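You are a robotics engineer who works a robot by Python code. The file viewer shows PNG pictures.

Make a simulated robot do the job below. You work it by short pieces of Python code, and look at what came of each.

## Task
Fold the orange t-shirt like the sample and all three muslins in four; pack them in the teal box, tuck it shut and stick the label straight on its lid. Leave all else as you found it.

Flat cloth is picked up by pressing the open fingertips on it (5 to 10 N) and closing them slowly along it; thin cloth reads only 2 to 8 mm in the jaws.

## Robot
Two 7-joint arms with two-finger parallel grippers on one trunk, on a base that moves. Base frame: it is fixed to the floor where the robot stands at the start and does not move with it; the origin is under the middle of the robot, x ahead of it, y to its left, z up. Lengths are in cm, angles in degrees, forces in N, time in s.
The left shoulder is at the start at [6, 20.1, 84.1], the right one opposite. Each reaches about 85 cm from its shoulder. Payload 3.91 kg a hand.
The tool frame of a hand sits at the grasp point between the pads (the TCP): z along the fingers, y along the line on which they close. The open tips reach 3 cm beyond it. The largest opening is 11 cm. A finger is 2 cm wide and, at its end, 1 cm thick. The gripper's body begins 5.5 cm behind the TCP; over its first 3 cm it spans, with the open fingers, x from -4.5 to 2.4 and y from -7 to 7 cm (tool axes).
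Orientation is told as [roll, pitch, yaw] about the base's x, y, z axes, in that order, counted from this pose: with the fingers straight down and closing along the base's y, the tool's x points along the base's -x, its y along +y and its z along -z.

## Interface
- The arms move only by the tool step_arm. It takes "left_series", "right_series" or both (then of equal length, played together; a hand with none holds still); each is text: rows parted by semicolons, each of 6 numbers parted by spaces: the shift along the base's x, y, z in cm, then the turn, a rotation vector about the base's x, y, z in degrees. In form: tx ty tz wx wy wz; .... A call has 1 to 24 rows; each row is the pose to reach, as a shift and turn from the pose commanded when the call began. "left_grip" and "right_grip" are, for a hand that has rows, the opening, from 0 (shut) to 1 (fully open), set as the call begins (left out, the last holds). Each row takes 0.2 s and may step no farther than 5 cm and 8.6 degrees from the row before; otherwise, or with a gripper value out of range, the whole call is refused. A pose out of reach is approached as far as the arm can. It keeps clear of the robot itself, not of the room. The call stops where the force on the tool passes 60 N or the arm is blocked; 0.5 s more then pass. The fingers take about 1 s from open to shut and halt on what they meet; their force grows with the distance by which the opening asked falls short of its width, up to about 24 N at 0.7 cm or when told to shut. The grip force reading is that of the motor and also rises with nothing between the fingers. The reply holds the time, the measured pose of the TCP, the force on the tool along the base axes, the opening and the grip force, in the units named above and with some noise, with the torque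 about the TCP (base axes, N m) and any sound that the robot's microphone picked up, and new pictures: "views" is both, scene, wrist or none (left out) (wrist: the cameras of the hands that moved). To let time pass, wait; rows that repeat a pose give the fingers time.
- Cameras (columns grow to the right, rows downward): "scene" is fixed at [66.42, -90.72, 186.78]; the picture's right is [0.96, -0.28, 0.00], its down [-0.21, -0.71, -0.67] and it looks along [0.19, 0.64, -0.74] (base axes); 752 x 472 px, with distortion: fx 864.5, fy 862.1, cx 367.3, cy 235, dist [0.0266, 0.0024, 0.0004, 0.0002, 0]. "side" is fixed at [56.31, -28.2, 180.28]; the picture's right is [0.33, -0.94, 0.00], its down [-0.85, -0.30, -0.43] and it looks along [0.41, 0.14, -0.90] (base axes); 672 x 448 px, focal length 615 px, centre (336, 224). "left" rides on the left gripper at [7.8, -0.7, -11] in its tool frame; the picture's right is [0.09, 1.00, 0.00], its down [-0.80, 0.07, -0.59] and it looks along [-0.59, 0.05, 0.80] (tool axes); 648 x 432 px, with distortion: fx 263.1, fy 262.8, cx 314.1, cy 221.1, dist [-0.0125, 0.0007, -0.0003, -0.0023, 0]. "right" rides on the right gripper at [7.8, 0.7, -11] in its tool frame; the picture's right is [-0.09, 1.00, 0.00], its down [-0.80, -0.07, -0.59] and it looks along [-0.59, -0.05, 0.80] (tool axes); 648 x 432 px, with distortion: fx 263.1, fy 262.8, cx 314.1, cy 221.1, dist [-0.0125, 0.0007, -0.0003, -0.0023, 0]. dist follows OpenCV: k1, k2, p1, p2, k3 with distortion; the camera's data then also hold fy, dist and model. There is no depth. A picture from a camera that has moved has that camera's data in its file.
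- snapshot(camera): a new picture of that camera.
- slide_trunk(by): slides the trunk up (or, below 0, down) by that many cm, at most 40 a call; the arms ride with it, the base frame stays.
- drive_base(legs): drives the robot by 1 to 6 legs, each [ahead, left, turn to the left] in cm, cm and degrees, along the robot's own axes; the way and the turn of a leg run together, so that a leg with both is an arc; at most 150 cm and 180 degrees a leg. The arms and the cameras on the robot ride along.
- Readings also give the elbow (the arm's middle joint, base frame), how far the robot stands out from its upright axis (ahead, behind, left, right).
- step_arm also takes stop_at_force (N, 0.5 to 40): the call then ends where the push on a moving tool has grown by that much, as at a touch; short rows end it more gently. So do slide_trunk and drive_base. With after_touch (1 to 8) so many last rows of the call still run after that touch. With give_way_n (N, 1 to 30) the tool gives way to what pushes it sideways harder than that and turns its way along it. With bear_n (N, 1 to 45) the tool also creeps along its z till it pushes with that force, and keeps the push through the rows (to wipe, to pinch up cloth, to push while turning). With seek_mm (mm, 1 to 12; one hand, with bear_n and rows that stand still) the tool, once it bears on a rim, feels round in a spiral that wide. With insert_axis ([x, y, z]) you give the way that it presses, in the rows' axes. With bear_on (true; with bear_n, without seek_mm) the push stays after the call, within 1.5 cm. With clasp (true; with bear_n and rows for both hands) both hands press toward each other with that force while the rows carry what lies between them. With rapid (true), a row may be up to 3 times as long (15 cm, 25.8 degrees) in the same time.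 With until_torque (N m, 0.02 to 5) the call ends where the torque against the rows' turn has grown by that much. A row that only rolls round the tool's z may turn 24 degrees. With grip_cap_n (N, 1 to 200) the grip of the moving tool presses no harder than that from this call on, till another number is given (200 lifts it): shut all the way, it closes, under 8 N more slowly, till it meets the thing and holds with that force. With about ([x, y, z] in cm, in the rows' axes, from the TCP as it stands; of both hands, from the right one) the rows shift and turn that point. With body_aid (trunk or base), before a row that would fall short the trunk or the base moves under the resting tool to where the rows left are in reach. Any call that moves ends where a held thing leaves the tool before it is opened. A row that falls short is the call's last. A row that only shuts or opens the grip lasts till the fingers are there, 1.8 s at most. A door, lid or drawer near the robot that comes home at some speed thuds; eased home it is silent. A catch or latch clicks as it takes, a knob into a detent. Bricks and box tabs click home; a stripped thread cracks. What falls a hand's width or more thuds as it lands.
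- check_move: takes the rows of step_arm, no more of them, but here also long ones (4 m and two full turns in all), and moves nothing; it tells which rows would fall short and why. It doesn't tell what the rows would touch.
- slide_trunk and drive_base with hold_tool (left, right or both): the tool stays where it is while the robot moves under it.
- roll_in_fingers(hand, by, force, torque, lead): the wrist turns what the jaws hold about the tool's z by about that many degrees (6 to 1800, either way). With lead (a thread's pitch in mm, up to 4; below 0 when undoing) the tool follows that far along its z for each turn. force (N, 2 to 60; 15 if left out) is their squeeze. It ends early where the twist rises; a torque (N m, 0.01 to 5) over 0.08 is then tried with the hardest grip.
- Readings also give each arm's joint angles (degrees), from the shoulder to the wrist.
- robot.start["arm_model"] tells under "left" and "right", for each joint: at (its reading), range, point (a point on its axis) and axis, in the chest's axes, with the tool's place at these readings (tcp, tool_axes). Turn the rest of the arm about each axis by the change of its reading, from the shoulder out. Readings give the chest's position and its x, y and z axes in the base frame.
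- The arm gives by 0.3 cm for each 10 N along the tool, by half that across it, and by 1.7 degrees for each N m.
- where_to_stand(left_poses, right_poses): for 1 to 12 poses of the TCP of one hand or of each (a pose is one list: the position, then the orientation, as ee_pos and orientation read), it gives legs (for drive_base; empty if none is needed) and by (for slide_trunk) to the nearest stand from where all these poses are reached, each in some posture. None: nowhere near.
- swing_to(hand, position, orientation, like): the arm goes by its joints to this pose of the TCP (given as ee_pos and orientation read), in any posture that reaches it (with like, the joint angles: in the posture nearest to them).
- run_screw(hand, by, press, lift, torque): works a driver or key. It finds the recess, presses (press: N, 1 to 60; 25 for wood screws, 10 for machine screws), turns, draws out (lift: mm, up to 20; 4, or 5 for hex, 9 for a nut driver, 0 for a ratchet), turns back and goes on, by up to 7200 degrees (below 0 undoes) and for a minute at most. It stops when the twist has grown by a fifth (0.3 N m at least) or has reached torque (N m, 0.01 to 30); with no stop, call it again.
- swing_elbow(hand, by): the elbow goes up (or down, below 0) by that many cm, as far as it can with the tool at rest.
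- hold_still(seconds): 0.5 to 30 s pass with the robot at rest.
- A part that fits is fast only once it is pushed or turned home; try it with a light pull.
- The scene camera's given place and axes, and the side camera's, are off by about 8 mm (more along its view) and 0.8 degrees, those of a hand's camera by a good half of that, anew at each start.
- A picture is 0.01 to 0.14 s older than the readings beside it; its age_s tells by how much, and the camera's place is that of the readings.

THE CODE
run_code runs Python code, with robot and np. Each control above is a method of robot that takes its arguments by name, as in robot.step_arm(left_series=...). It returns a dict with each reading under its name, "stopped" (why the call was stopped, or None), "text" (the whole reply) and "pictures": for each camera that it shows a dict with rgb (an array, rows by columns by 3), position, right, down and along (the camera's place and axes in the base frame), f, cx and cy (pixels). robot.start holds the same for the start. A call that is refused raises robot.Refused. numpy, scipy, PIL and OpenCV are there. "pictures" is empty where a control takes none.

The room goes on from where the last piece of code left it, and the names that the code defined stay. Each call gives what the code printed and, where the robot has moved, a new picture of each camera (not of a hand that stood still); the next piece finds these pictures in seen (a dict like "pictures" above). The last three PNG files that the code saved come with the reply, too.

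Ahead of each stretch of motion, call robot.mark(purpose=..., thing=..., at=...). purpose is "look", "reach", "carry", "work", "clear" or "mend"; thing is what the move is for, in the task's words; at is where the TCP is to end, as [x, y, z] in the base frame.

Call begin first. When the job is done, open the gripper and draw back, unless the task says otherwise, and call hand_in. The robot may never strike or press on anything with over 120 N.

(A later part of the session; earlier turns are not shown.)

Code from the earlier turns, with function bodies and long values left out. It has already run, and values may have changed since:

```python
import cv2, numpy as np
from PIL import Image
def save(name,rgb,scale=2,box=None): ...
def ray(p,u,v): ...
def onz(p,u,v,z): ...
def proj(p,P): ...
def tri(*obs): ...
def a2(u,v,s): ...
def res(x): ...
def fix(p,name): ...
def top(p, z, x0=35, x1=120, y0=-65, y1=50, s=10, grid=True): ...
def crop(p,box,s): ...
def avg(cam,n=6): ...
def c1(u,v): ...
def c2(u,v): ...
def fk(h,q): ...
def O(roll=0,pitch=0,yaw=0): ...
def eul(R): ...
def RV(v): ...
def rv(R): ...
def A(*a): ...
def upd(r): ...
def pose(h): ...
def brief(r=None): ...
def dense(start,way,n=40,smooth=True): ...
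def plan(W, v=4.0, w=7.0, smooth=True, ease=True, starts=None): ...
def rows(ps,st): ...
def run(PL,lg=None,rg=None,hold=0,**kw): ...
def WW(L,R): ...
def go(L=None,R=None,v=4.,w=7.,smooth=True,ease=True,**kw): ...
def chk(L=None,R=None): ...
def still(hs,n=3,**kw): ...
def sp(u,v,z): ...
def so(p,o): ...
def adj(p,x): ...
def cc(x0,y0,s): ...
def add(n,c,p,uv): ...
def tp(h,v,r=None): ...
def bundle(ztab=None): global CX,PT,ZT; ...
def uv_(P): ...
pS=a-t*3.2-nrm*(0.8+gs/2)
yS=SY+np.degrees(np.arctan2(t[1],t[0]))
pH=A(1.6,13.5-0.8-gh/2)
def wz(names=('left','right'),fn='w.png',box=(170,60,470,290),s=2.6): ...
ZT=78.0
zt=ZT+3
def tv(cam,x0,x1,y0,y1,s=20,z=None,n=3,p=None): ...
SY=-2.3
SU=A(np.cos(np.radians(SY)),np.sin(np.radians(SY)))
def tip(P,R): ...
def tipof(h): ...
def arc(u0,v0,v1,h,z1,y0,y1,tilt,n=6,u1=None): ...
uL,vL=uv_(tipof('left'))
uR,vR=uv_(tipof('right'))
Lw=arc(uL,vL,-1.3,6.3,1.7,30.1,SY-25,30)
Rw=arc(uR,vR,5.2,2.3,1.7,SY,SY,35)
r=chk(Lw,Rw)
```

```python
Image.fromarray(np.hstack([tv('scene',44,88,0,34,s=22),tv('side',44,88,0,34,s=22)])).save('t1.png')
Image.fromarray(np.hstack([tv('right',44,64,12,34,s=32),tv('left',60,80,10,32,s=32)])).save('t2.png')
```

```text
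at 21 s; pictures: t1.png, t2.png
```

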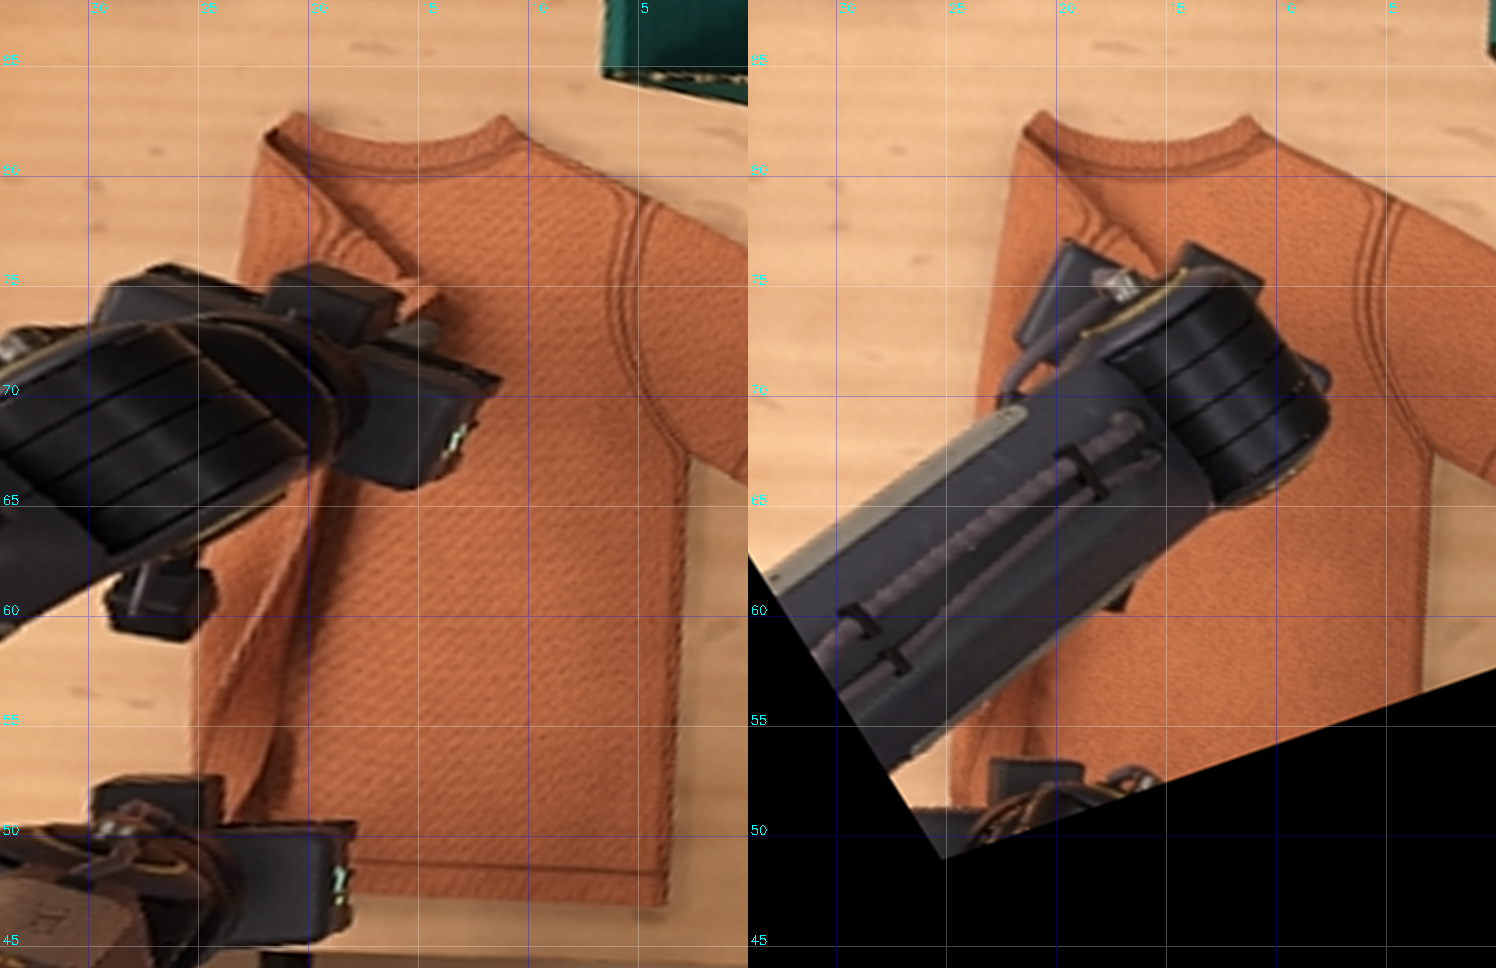

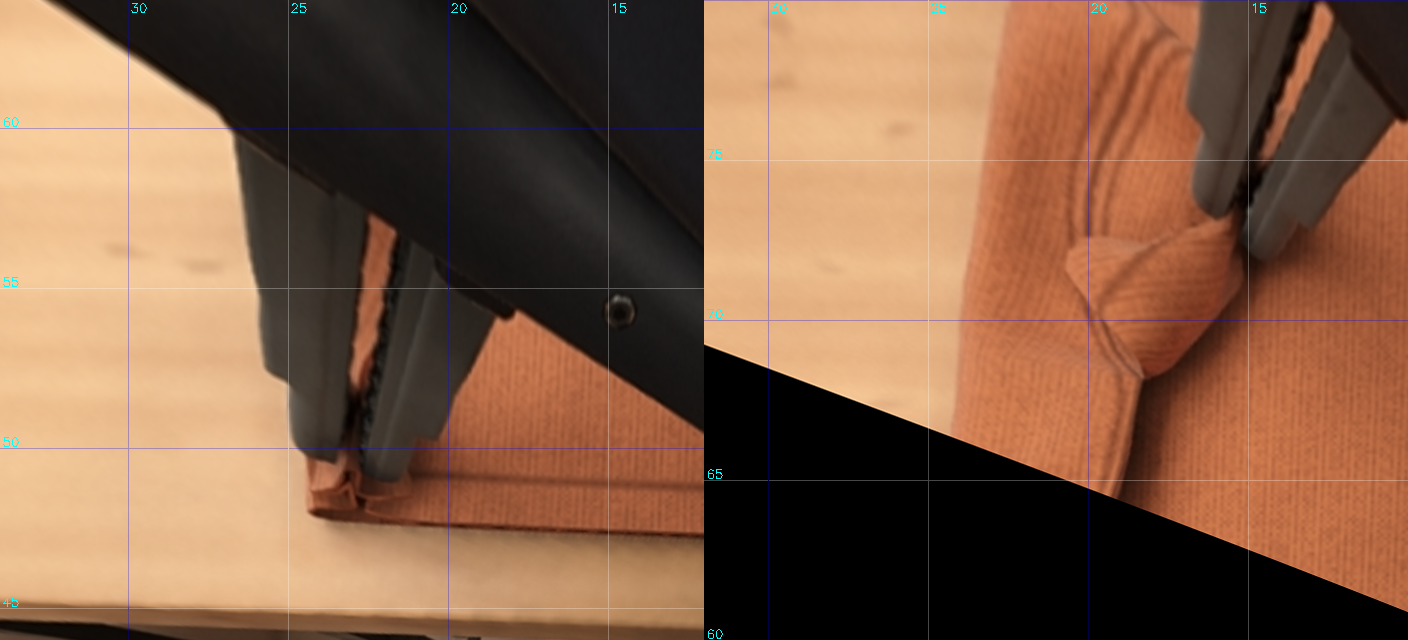

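```python
pL,RL=pose('left');pR,RR=pose('right')
robot.mark(purpose='work',thing='orange t-shirt, lay the left side down',at=list(pL+A(1.3,.7,0)))
go(L=[(pL+A(1.3,.7,0),RL)],v=1.5)
pL,RL=pose('left')
robot.mark(purpose='clear',thing='orange t-shirt',at=list(pL+A(0,-.5,.3)))
go([(pL+A(-.2,-.5,.3),RL)],[(pR+A(0,-.6,.3),RR)],lg=2.4,rg=2.4,grip_cap_n=200,hold=3);brief();wz()
```

```text
t 22.2 stopped: None
  l [73.15, 13.9, 82.1] [29.8, 0.2, -27.3] F [-0.4, 0.5, 0.9] gap 2.35 gf 0.0 elb [48.0, 19.4, 118.6]
  r [49.52, 19.97, 82.11] [35.1, 0.1, -2.6] F [0.3, -0.1, -0.1] gap 2.44 gf 0.0 elb [46.2, -12.3, 122.3]
  > left joints allow a turn about the tool's z of: [210.0, -160.0]
  > right joints allow a turn about the tool's z of: [200.0, -280.0]
at 22 s; pictures: scene, right, left, side, w.png
```

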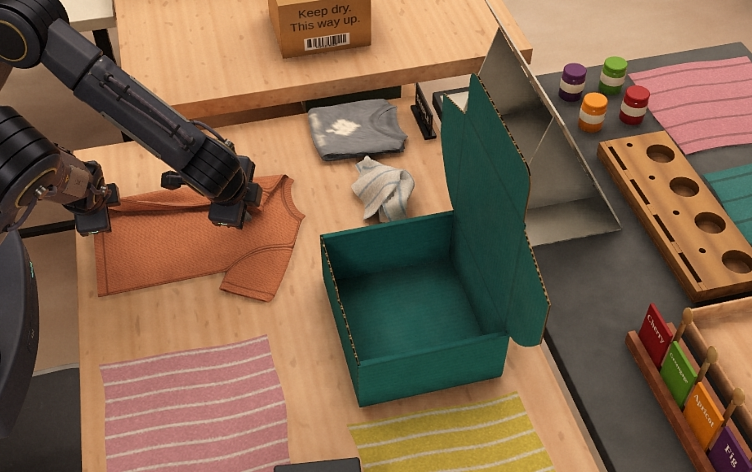

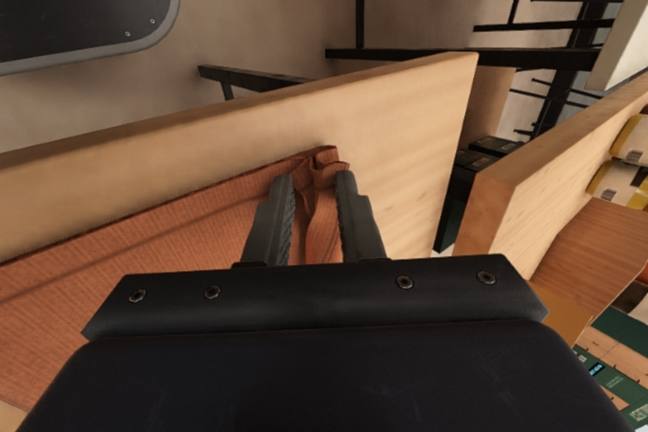

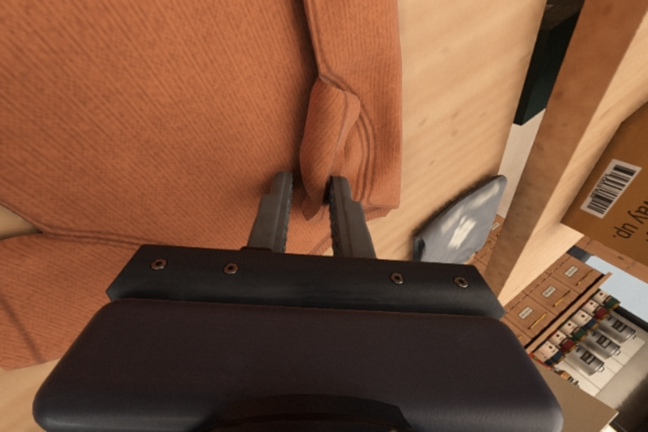

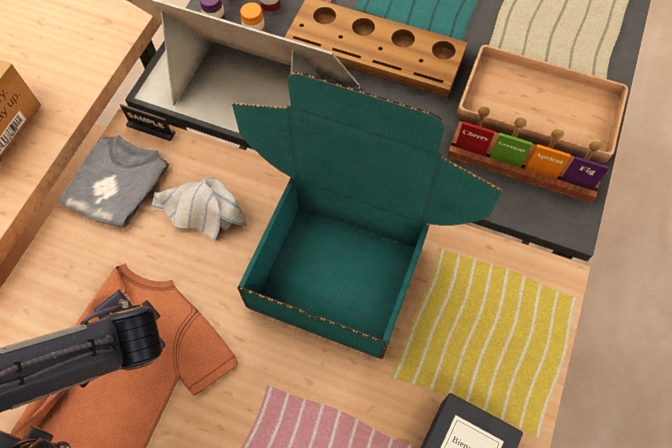

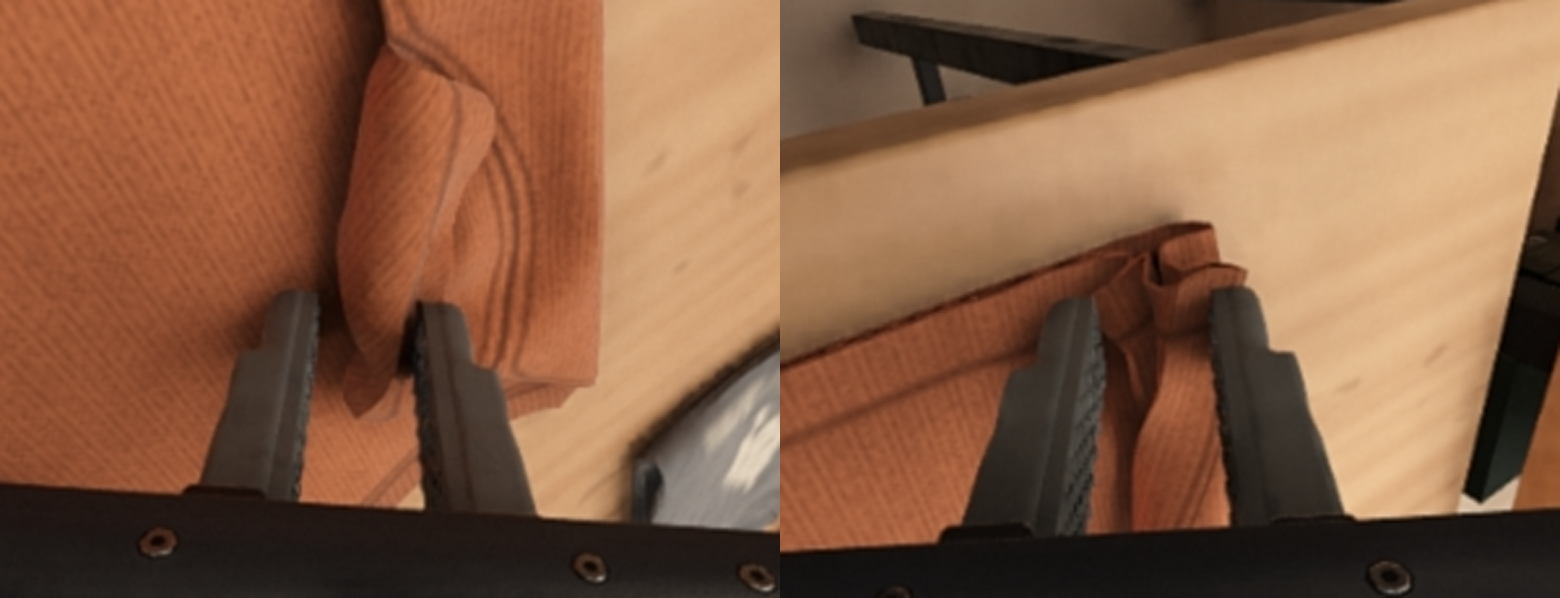

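```python
tL=tipof('left');tR=tipof('right');print(tL,tR)
robot.mark(purpose='clear',thing='orange t-shirt, stroke the folded edge flat',at=list(tL+A(-1,-6,5)))
Lw=[tip(tL+A(-.8,-2.2,-.2),O(roll=18,yaw=-27)),tip(tL+A(-2,-6,-.2),O(roll=12,yaw=-27)),tip(tL+A(-2.2,-8,3),O(roll=6,yaw=-27))]
Rw=[tip(tR+A(0,-2,-.3),O(roll=20,yaw=SY)),tip(tR+A(-.2,-5,-.4),O(roll=12,yaw=SY)),tip(tR+A(-.3,-7,3),O(roll=6,yaw=SY))]
go(Lw,Rw,v=1.5,w=5);brief();wz(box=(220,20,560,280),s=2.3)
Image.fromarray(np.hstack([tv('scene',44,88,0,34,s=22),tv('side',44,88,0,34,s=22)])).save('t1.png')
```

```text
[73.83 15.23 79.5 ] [49.59 21.69 79.66]
t 24.7 stopped: None
  l [71.47, 6.88, 85.48] [6.1, 0.0, -26.9] F [0.1, 0.0, 0.0] gap 2.35 gf 0.0 elb [48.8, 23.4, 119.1]
  r [49.38, 14.42, 85.61] [6.0, 0.0, -2.2] F [0.1, -0.2, 0.0] gap 2.44 gf 0.0 elb [40.8, -10.4, 125.9]
  > left joints allow a turn about the tool's z of: [200.0, -160.0]
  > right joints allow a turn about the tool's z of: [160.0, -280.0]
at 25 s; pictures: scene, right, left, side, w.png, t1.png
```

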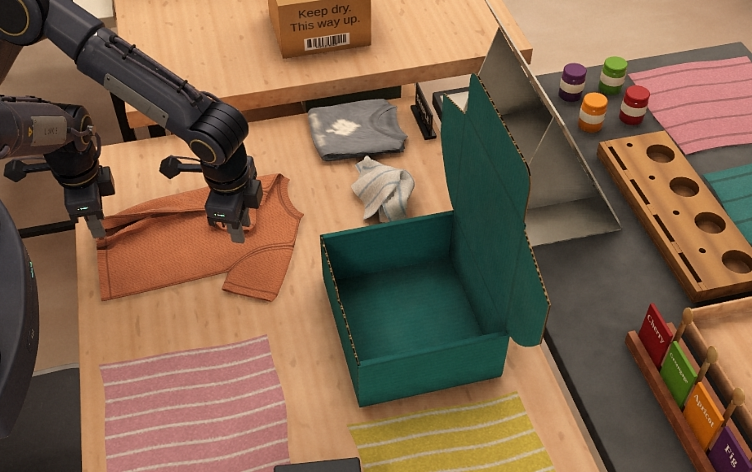

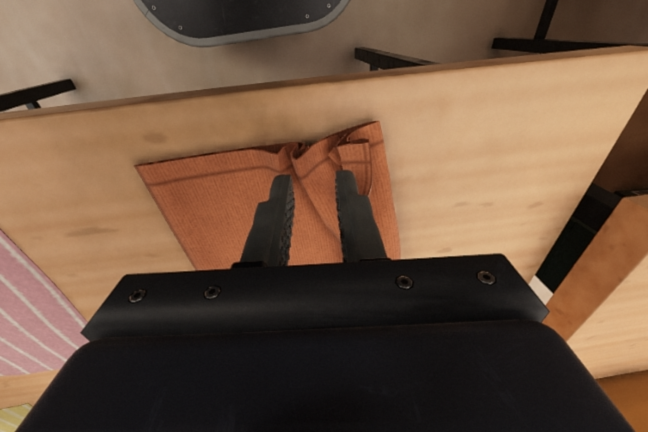

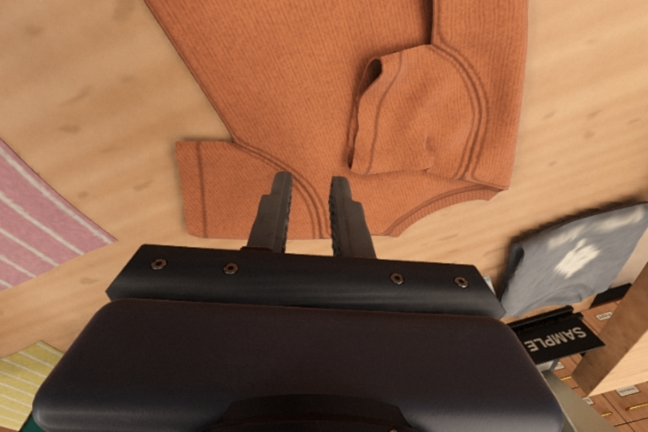

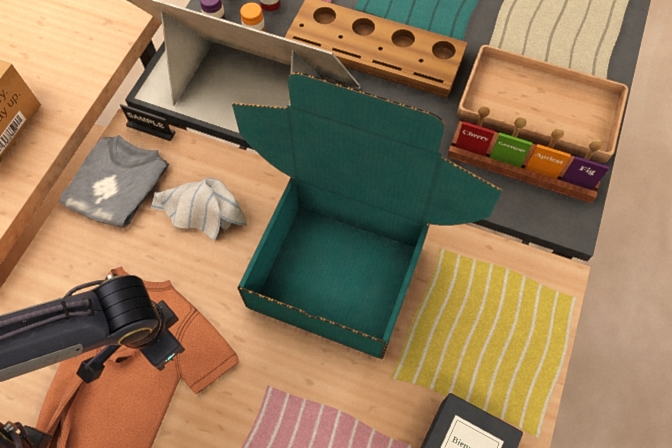

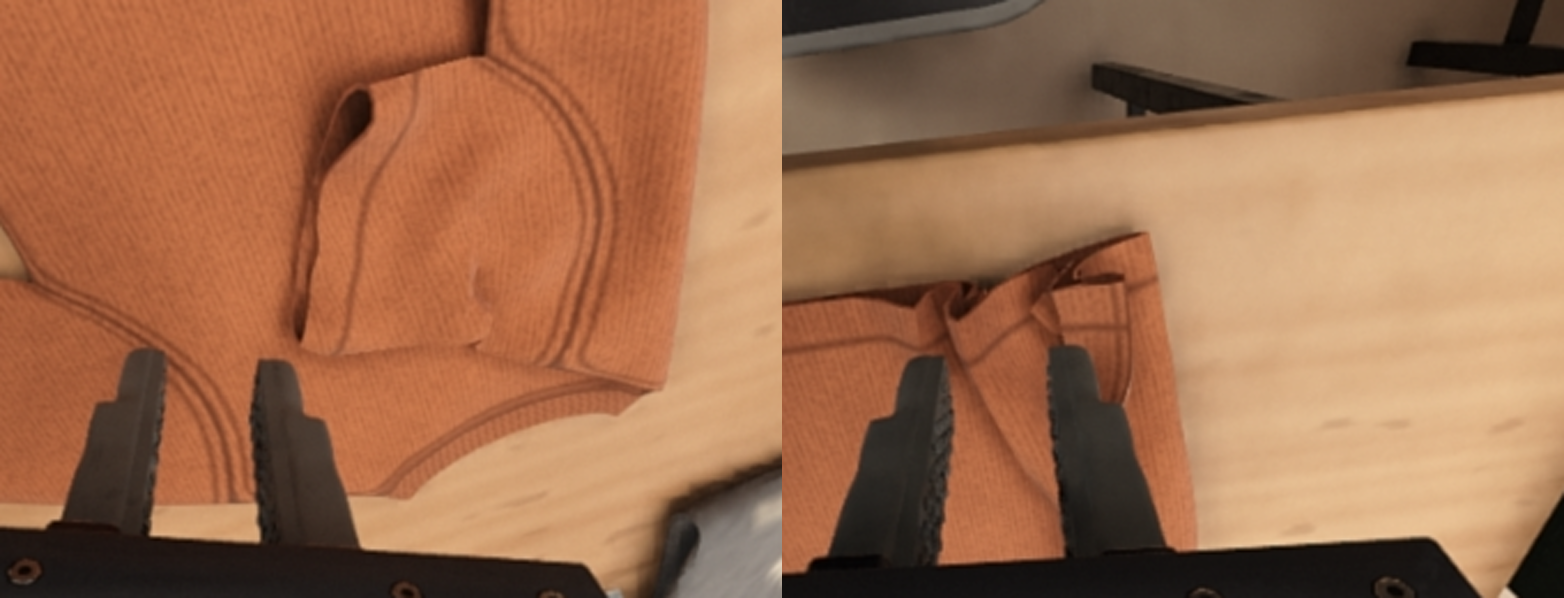

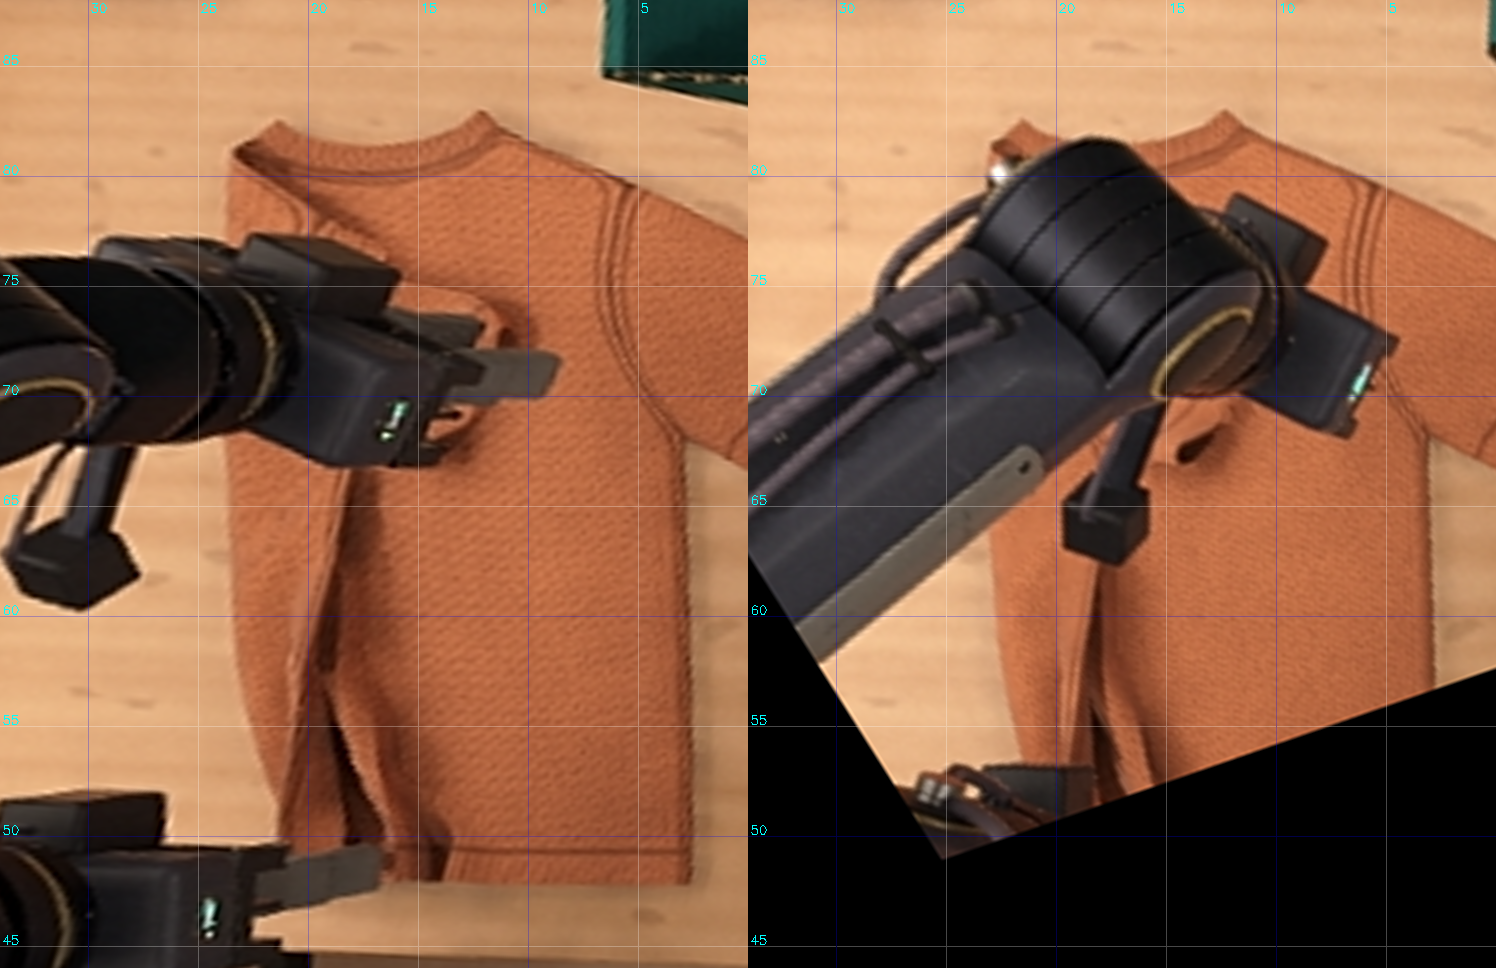

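```python
Image.fromarray(crop(avg('right',6),(240,100,420,270),7)).save('c1.png')
Image.fromarray(crop(avg('scene',6),(85,180,205,260),11)).save('c2.png')
Image.fromarray(tv('right',44,62,0,28,s=45,z=ZT+.8)).save('c3.png')
```

```text
at 25 s; pictures: c1.png, c2.png, c3.png
```

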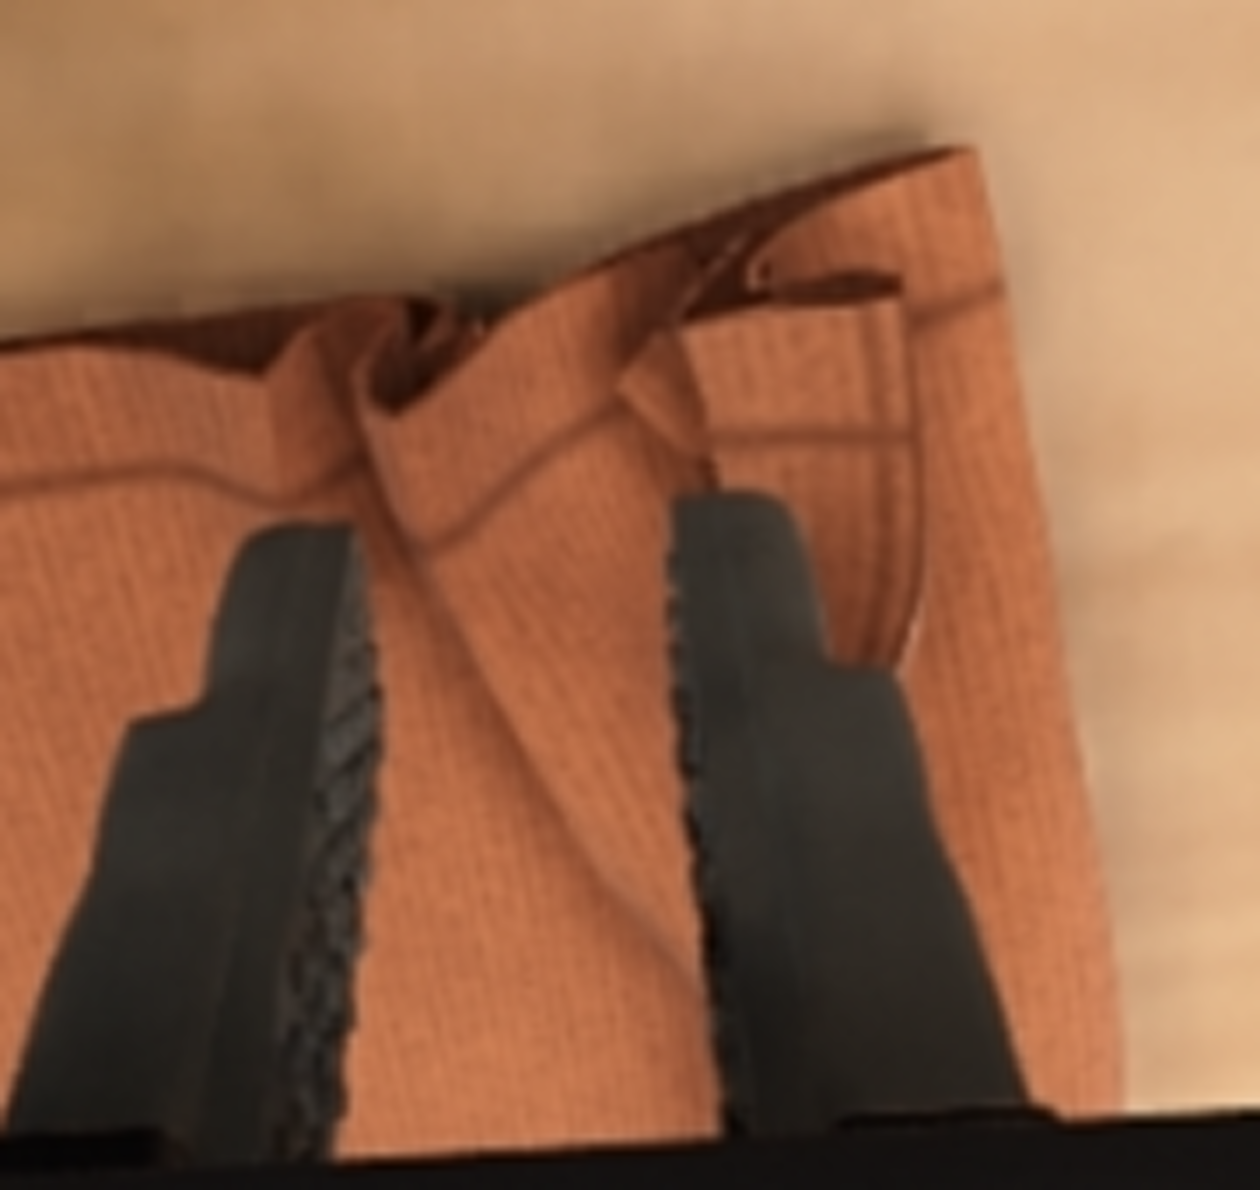

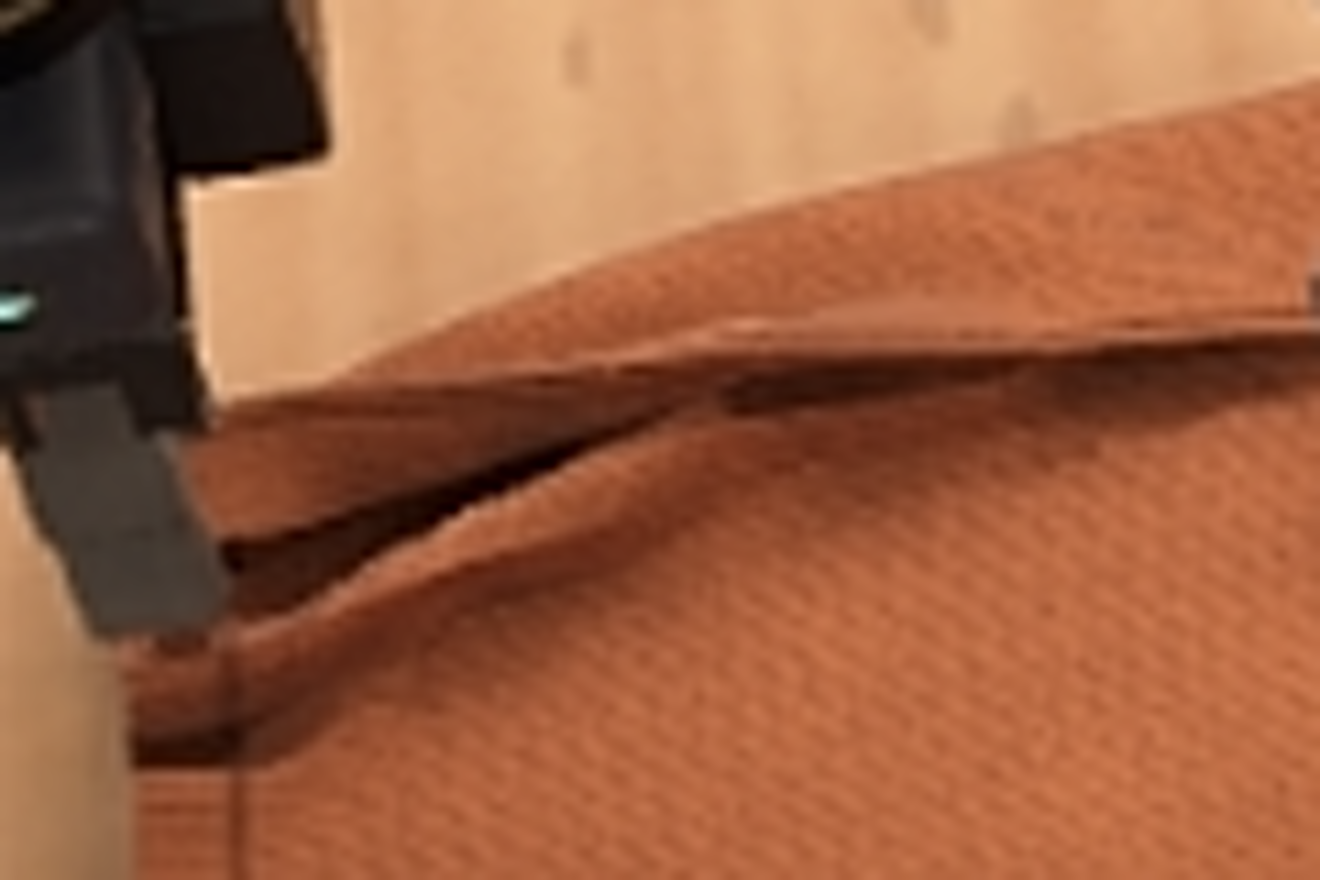

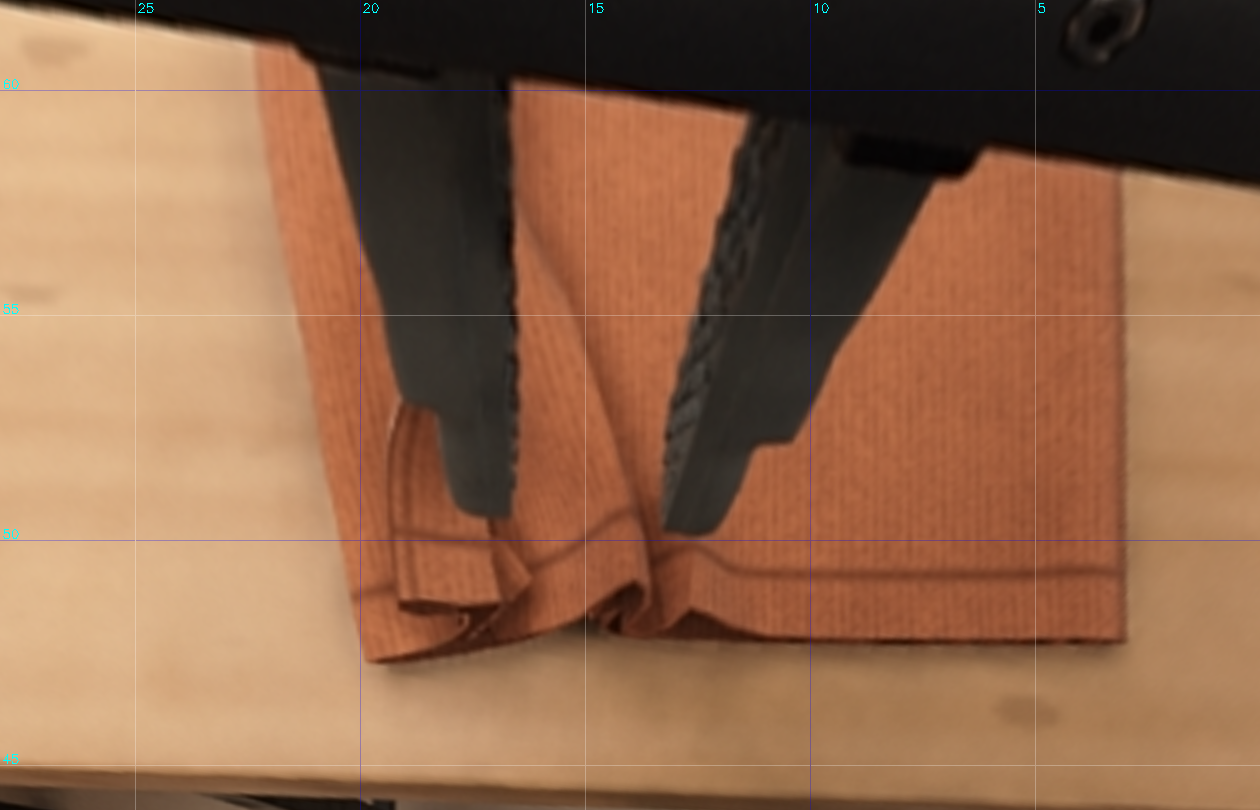

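```python
R1=O(roll=4,yaw=0)
robot.mark(purpose='mend',thing='orange t-shirt, smooth the wrinkle in the hem',at=[49.4,15.7,81.5])
go(R=[tip((49.4,14.0,ZT+3.4),R1),tip((49.4,14.0,ZT+1.2),R1)],rg=6.6,v=1.2)
still(['right'],3,bear_n=4);brief()
upd(robot.step_arm(right_series='0 .7 0 0 0 0;0 1.5 0 0 0 0;0 1.6 0 0 0 0;0 1.6 0 0 0 0',right_grip=9.8/11,bear_n=4));brief()
p,R=pose('right');go(R=[(p+A(0,-.3,4),R)],v=2)
Image.fromarray(np.hstack([tv('right',44,66,-2,30,s=24),tv('left',62,84,-10,22,s=24)])).save('t2.png')
Image.fromarray(np.hstack([tv('scene',44,88,-8,28,s=21),tv('side',44,88,-8,28,s=21)])).save('t1.png')
```

```text
t 27.9 stopped: None
  l [71.46, 6.9, 85.47] [6.2, 0.0, -26.8] F [0.0, 0.1, -0.1] gap 2.35 gf 0.0 elb [48.8, 23.4, 119.1]
  r [49.38, 13.85, 81.77] [3.8, 0.1, 0.0] F [0.1, -0.3, 1.3] gap 6.62 gf 0.0 elb [42.7, -8.2, 124.7]
  > right joints allow a turn about the tool's z of: [170.0, -270.0]
t 29.4 stopped: None
  l [71.46, 6.94, 85.49] [6.2, 0.0, -26.8] F [0.0, 0.0, -0.1] gap 2.35 gf 0.0 elb [48.8, 23.4, 119.1]
  r [49.34, 15.44, 81.69] [3.8, 0.2, 0.0] F [0.2, -0.1, 0.8] gap 9.81 gf 0.1 elb [43.0, -7.0, 124.4]
  > right joints allow a turn about the tool's z of: [170.0, -270.0]
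at 31 s; pictures: scene, right, side, t2.png, t1.png
```

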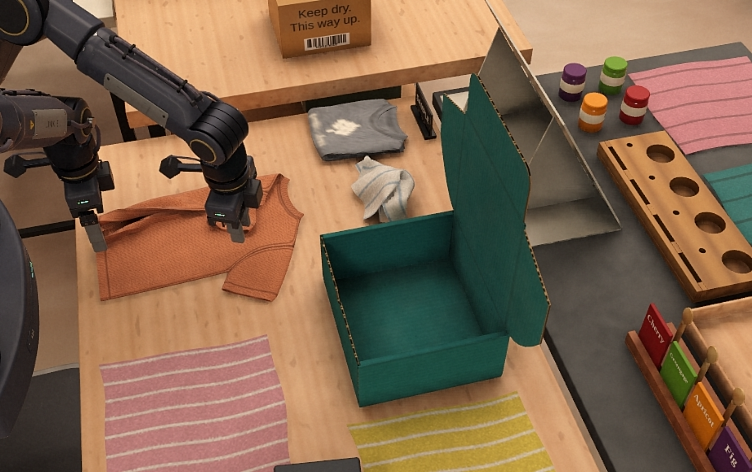

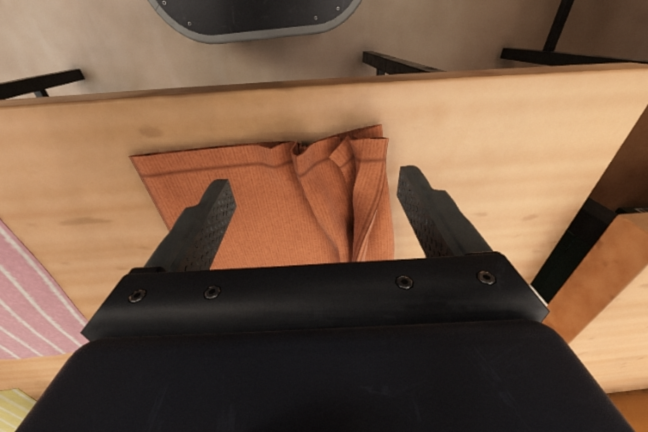

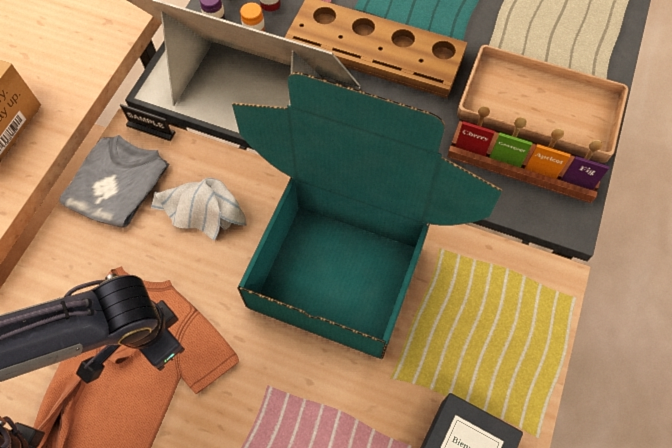

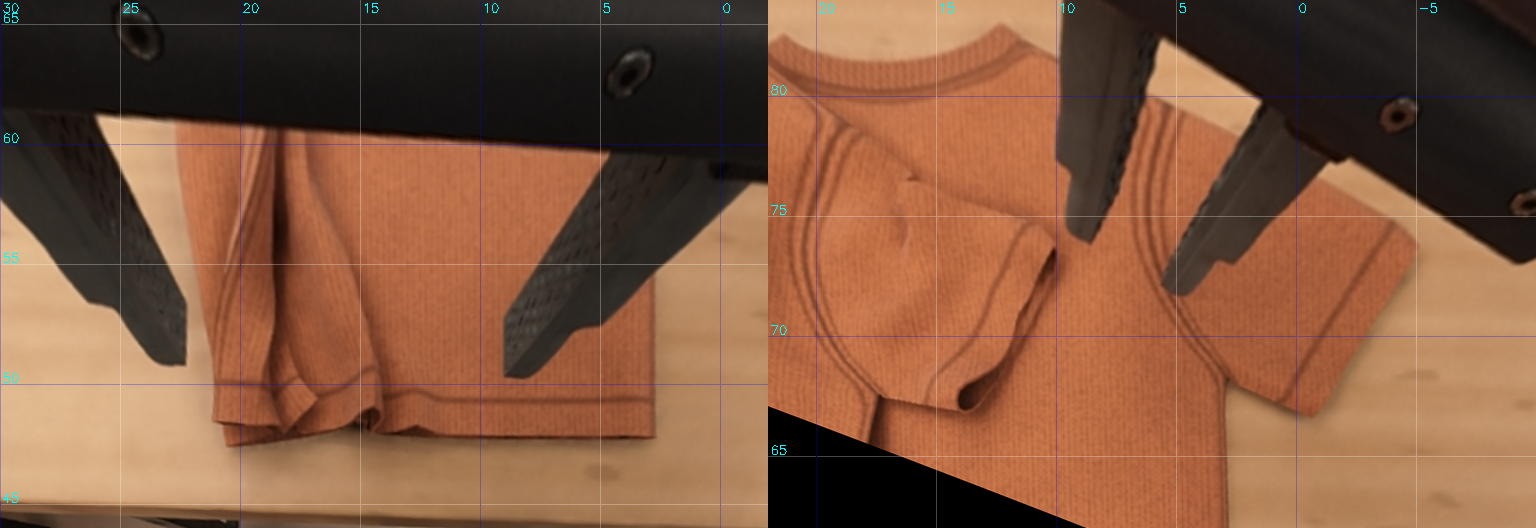

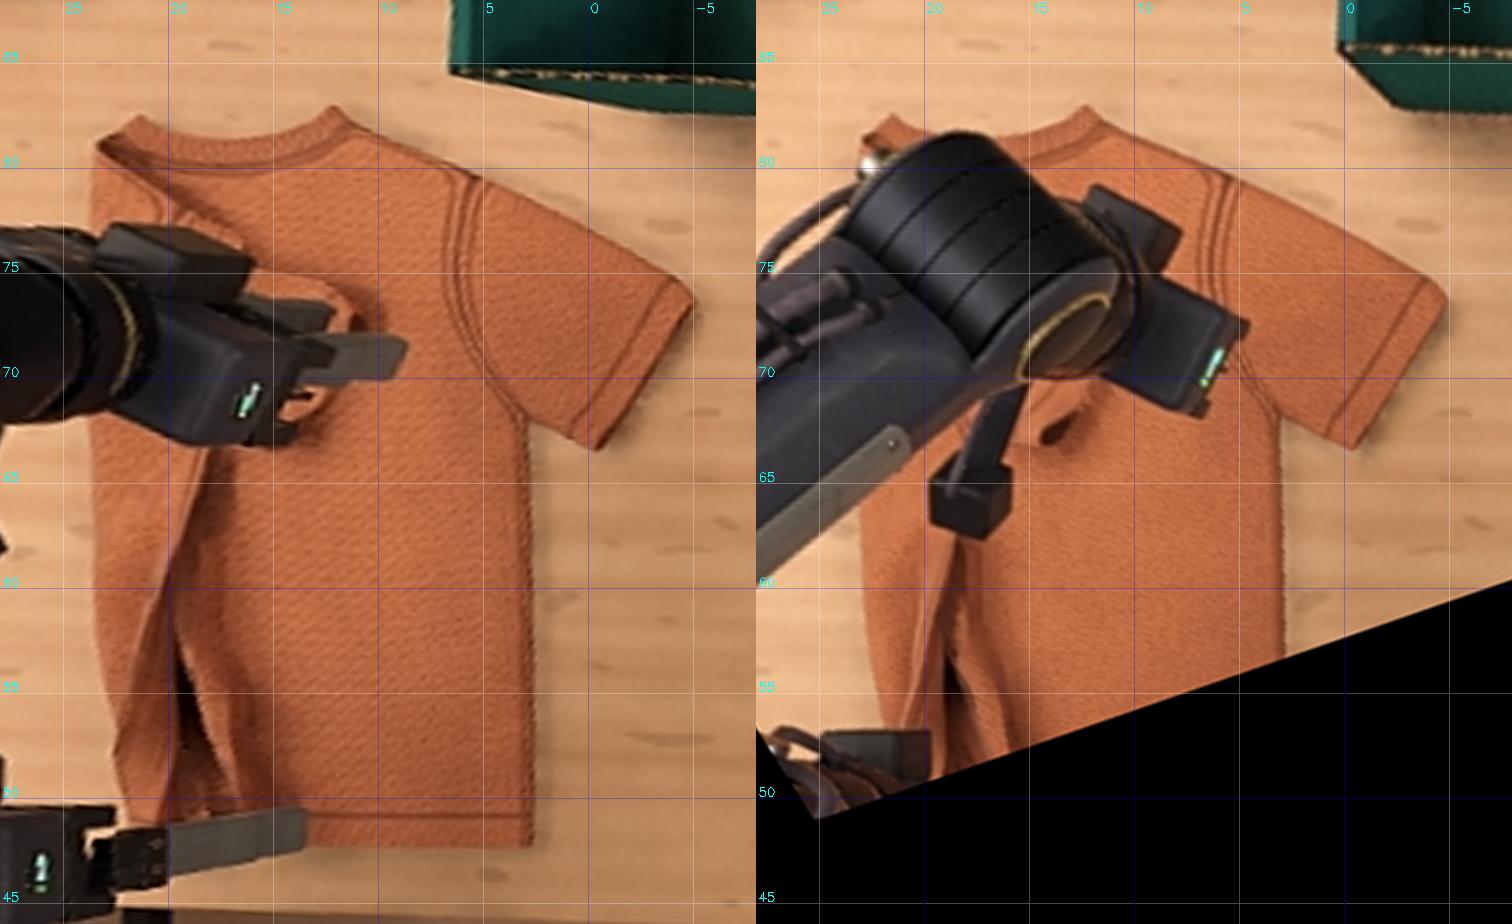

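```python
R1=O()
robot.mark(purpose='mend',thing='orange t-shirt, smooth the wrinkle in the hem',at=[49.6,15.2,81.2])
go(R=[((49.6,13.75,84),R1),((49.6,13.75,81.6),R1),((49.6,13.75,81.1),R1)],rg=5.3,v=1.0,hold=1);brief()
upd(robot.step_arm(right_series='0 .7 0 0 0 0;0 1.5 0 0 0 0;0 1.5 0 0 0 0;0 1.5 0 0 0 0',right_grip=8.3/11));brief()
p,R=pose('right');go(R=[(p+A(0,-.2,2),R),(p+A(0,.6,4),R)],v=2)
def two(x0,x1,y0,y1,s,cs=('scene','right'),fn='t1.png',z=None):
    Image.fromarray(np.hstack([tv(c,x0,x1,y0,y1,s=s,z=z) for c in cs])).save(fn)
two(44,66,0,28,28)
```

```text
t 32.4 stopped: None
  l [71.45, 6.91, 85.51] [6.2, 0.0, -26.8] F [0.0, 0.0, -0.2] gap 2.35 gf 0.1 elb [48.8, 23.4, 119.1]
  r [49.59, 13.77, 81.32] [0.2, -0.3, 0.0] F [0.5, -1.8, 7.3] gap 5.24 gf 0.0 elb [42.7, -6.7, 124.5]
  > right joints allow a turn about the tool's z of: [170.0, -270.0]
t 33.4 stopped: None
  l [71.46, 6.93, 85.48] [6.2, 0.0, -26.8] F [0.0, 0.1, -0.1] gap 2.35 gf 0.0 elb [48.8, 23.4, 119.1]
  r [49.62, 15.25, 81.3] [0.4, -0.1, 0.2] F [0.1, -0.8, 8.2] gap 8.3 gf 0.2 elb [43.0, -5.8, 124.2]
  > right joints allow a turn about the tool's z of: [170.0, -270.0]
at 35 s; pictures: scene, right, side, t1.png
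```

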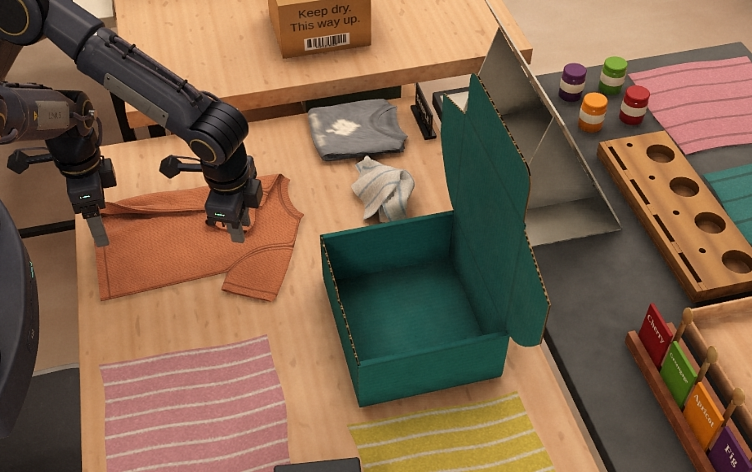

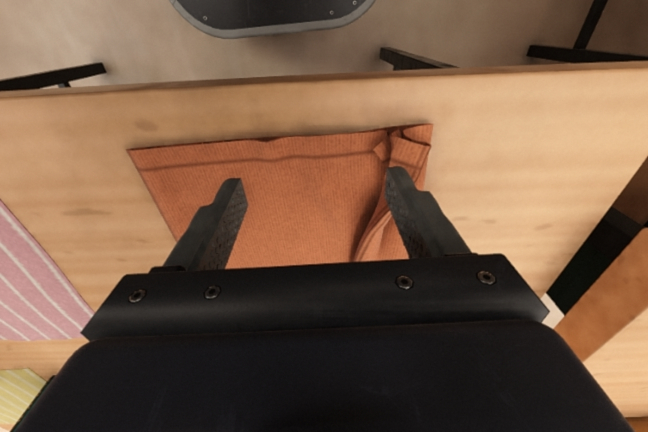

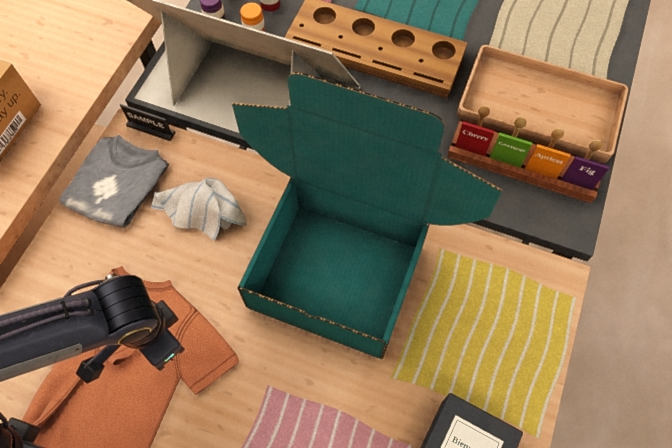

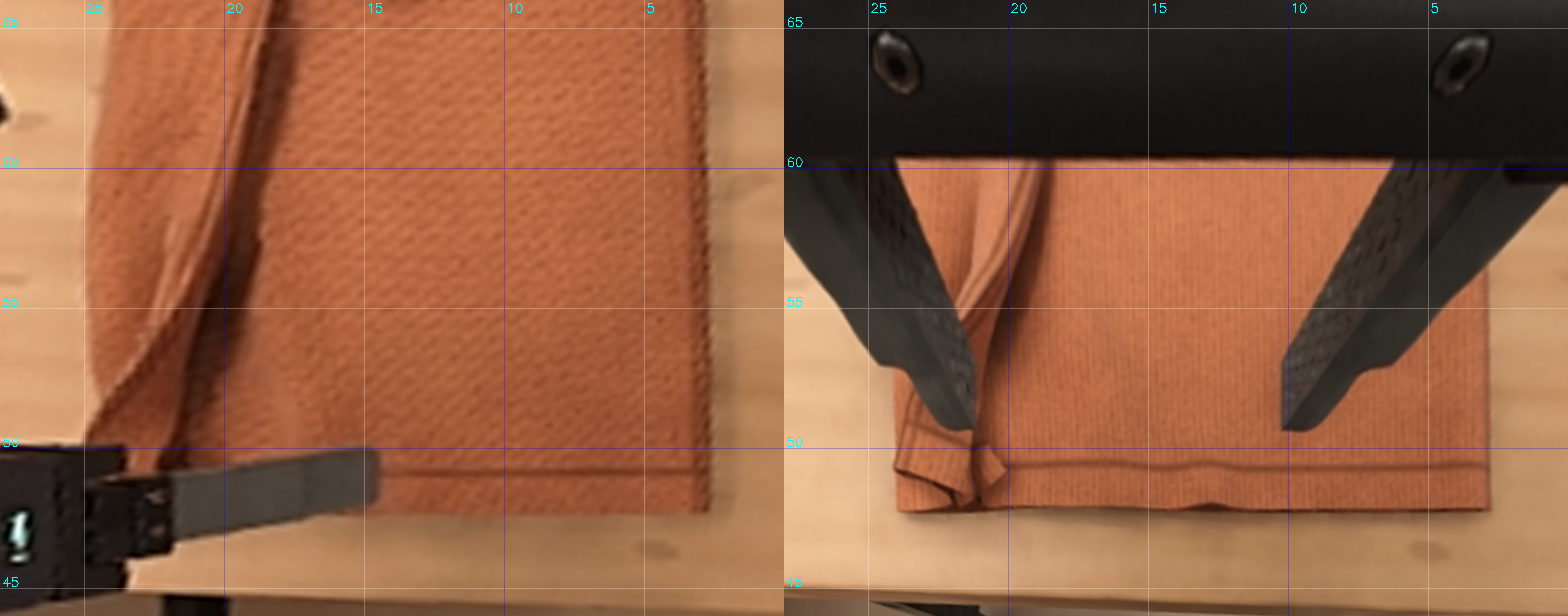

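```python
def at(P,R,v): return (np.array(P,float)-R@np.array(v,float),R)   # put tool point v at P
c=(0,4.15,3);Ra=O(roll=-35);Rb=O(roll=-25)
Rw=[at((49.8,24.6,ZT+4),O(roll=-24),c),at((49.8,25.2,ZT+1.5),Ra,c),at((49.8,23.2,ZT+1.45),Ra,c),at((49.8,21.5,ZT+2.2),Ra,c),at((49.8,19.6,ZT+2.1),Rb,c),at((49.8,17.6,ZT+1.8),O(roll=-15),c),at((49.8,15,ZT+4),O(roll=-5),c)]
r=chk(R=Rw)
if 'every row is in reach' in r['text']:
    robot.mark(purpose='mend',thing='orange t-shirt, turn the curled hem corner in',at=list(Rw[-1][0]))
    go(R=Rw,v=1.6,w=7);brief();two(44,66,0,28,28)
```

```text
every row is in reach
t 39.3 stopped: None
  l [71.46, 6.91, 85.49] [6.2, 0.0, -26.8] F [-0.2, 0.0, 0.0] gap 2.35 gf 0.2 elb [48.8, 23.4, 119.2]
  r [49.69, 11.09, 85.31] [-4.7, -0.3, 0.1] F [0.2, -0.2, 0.3] gap 8.33 gf 0.2 elb [48.0, -14.7, 120.5]
  > right joints allow a turn about the tool's z of: [150.0, -280.0]
at 39 s; pictures: scene, right, side, t1.png
```

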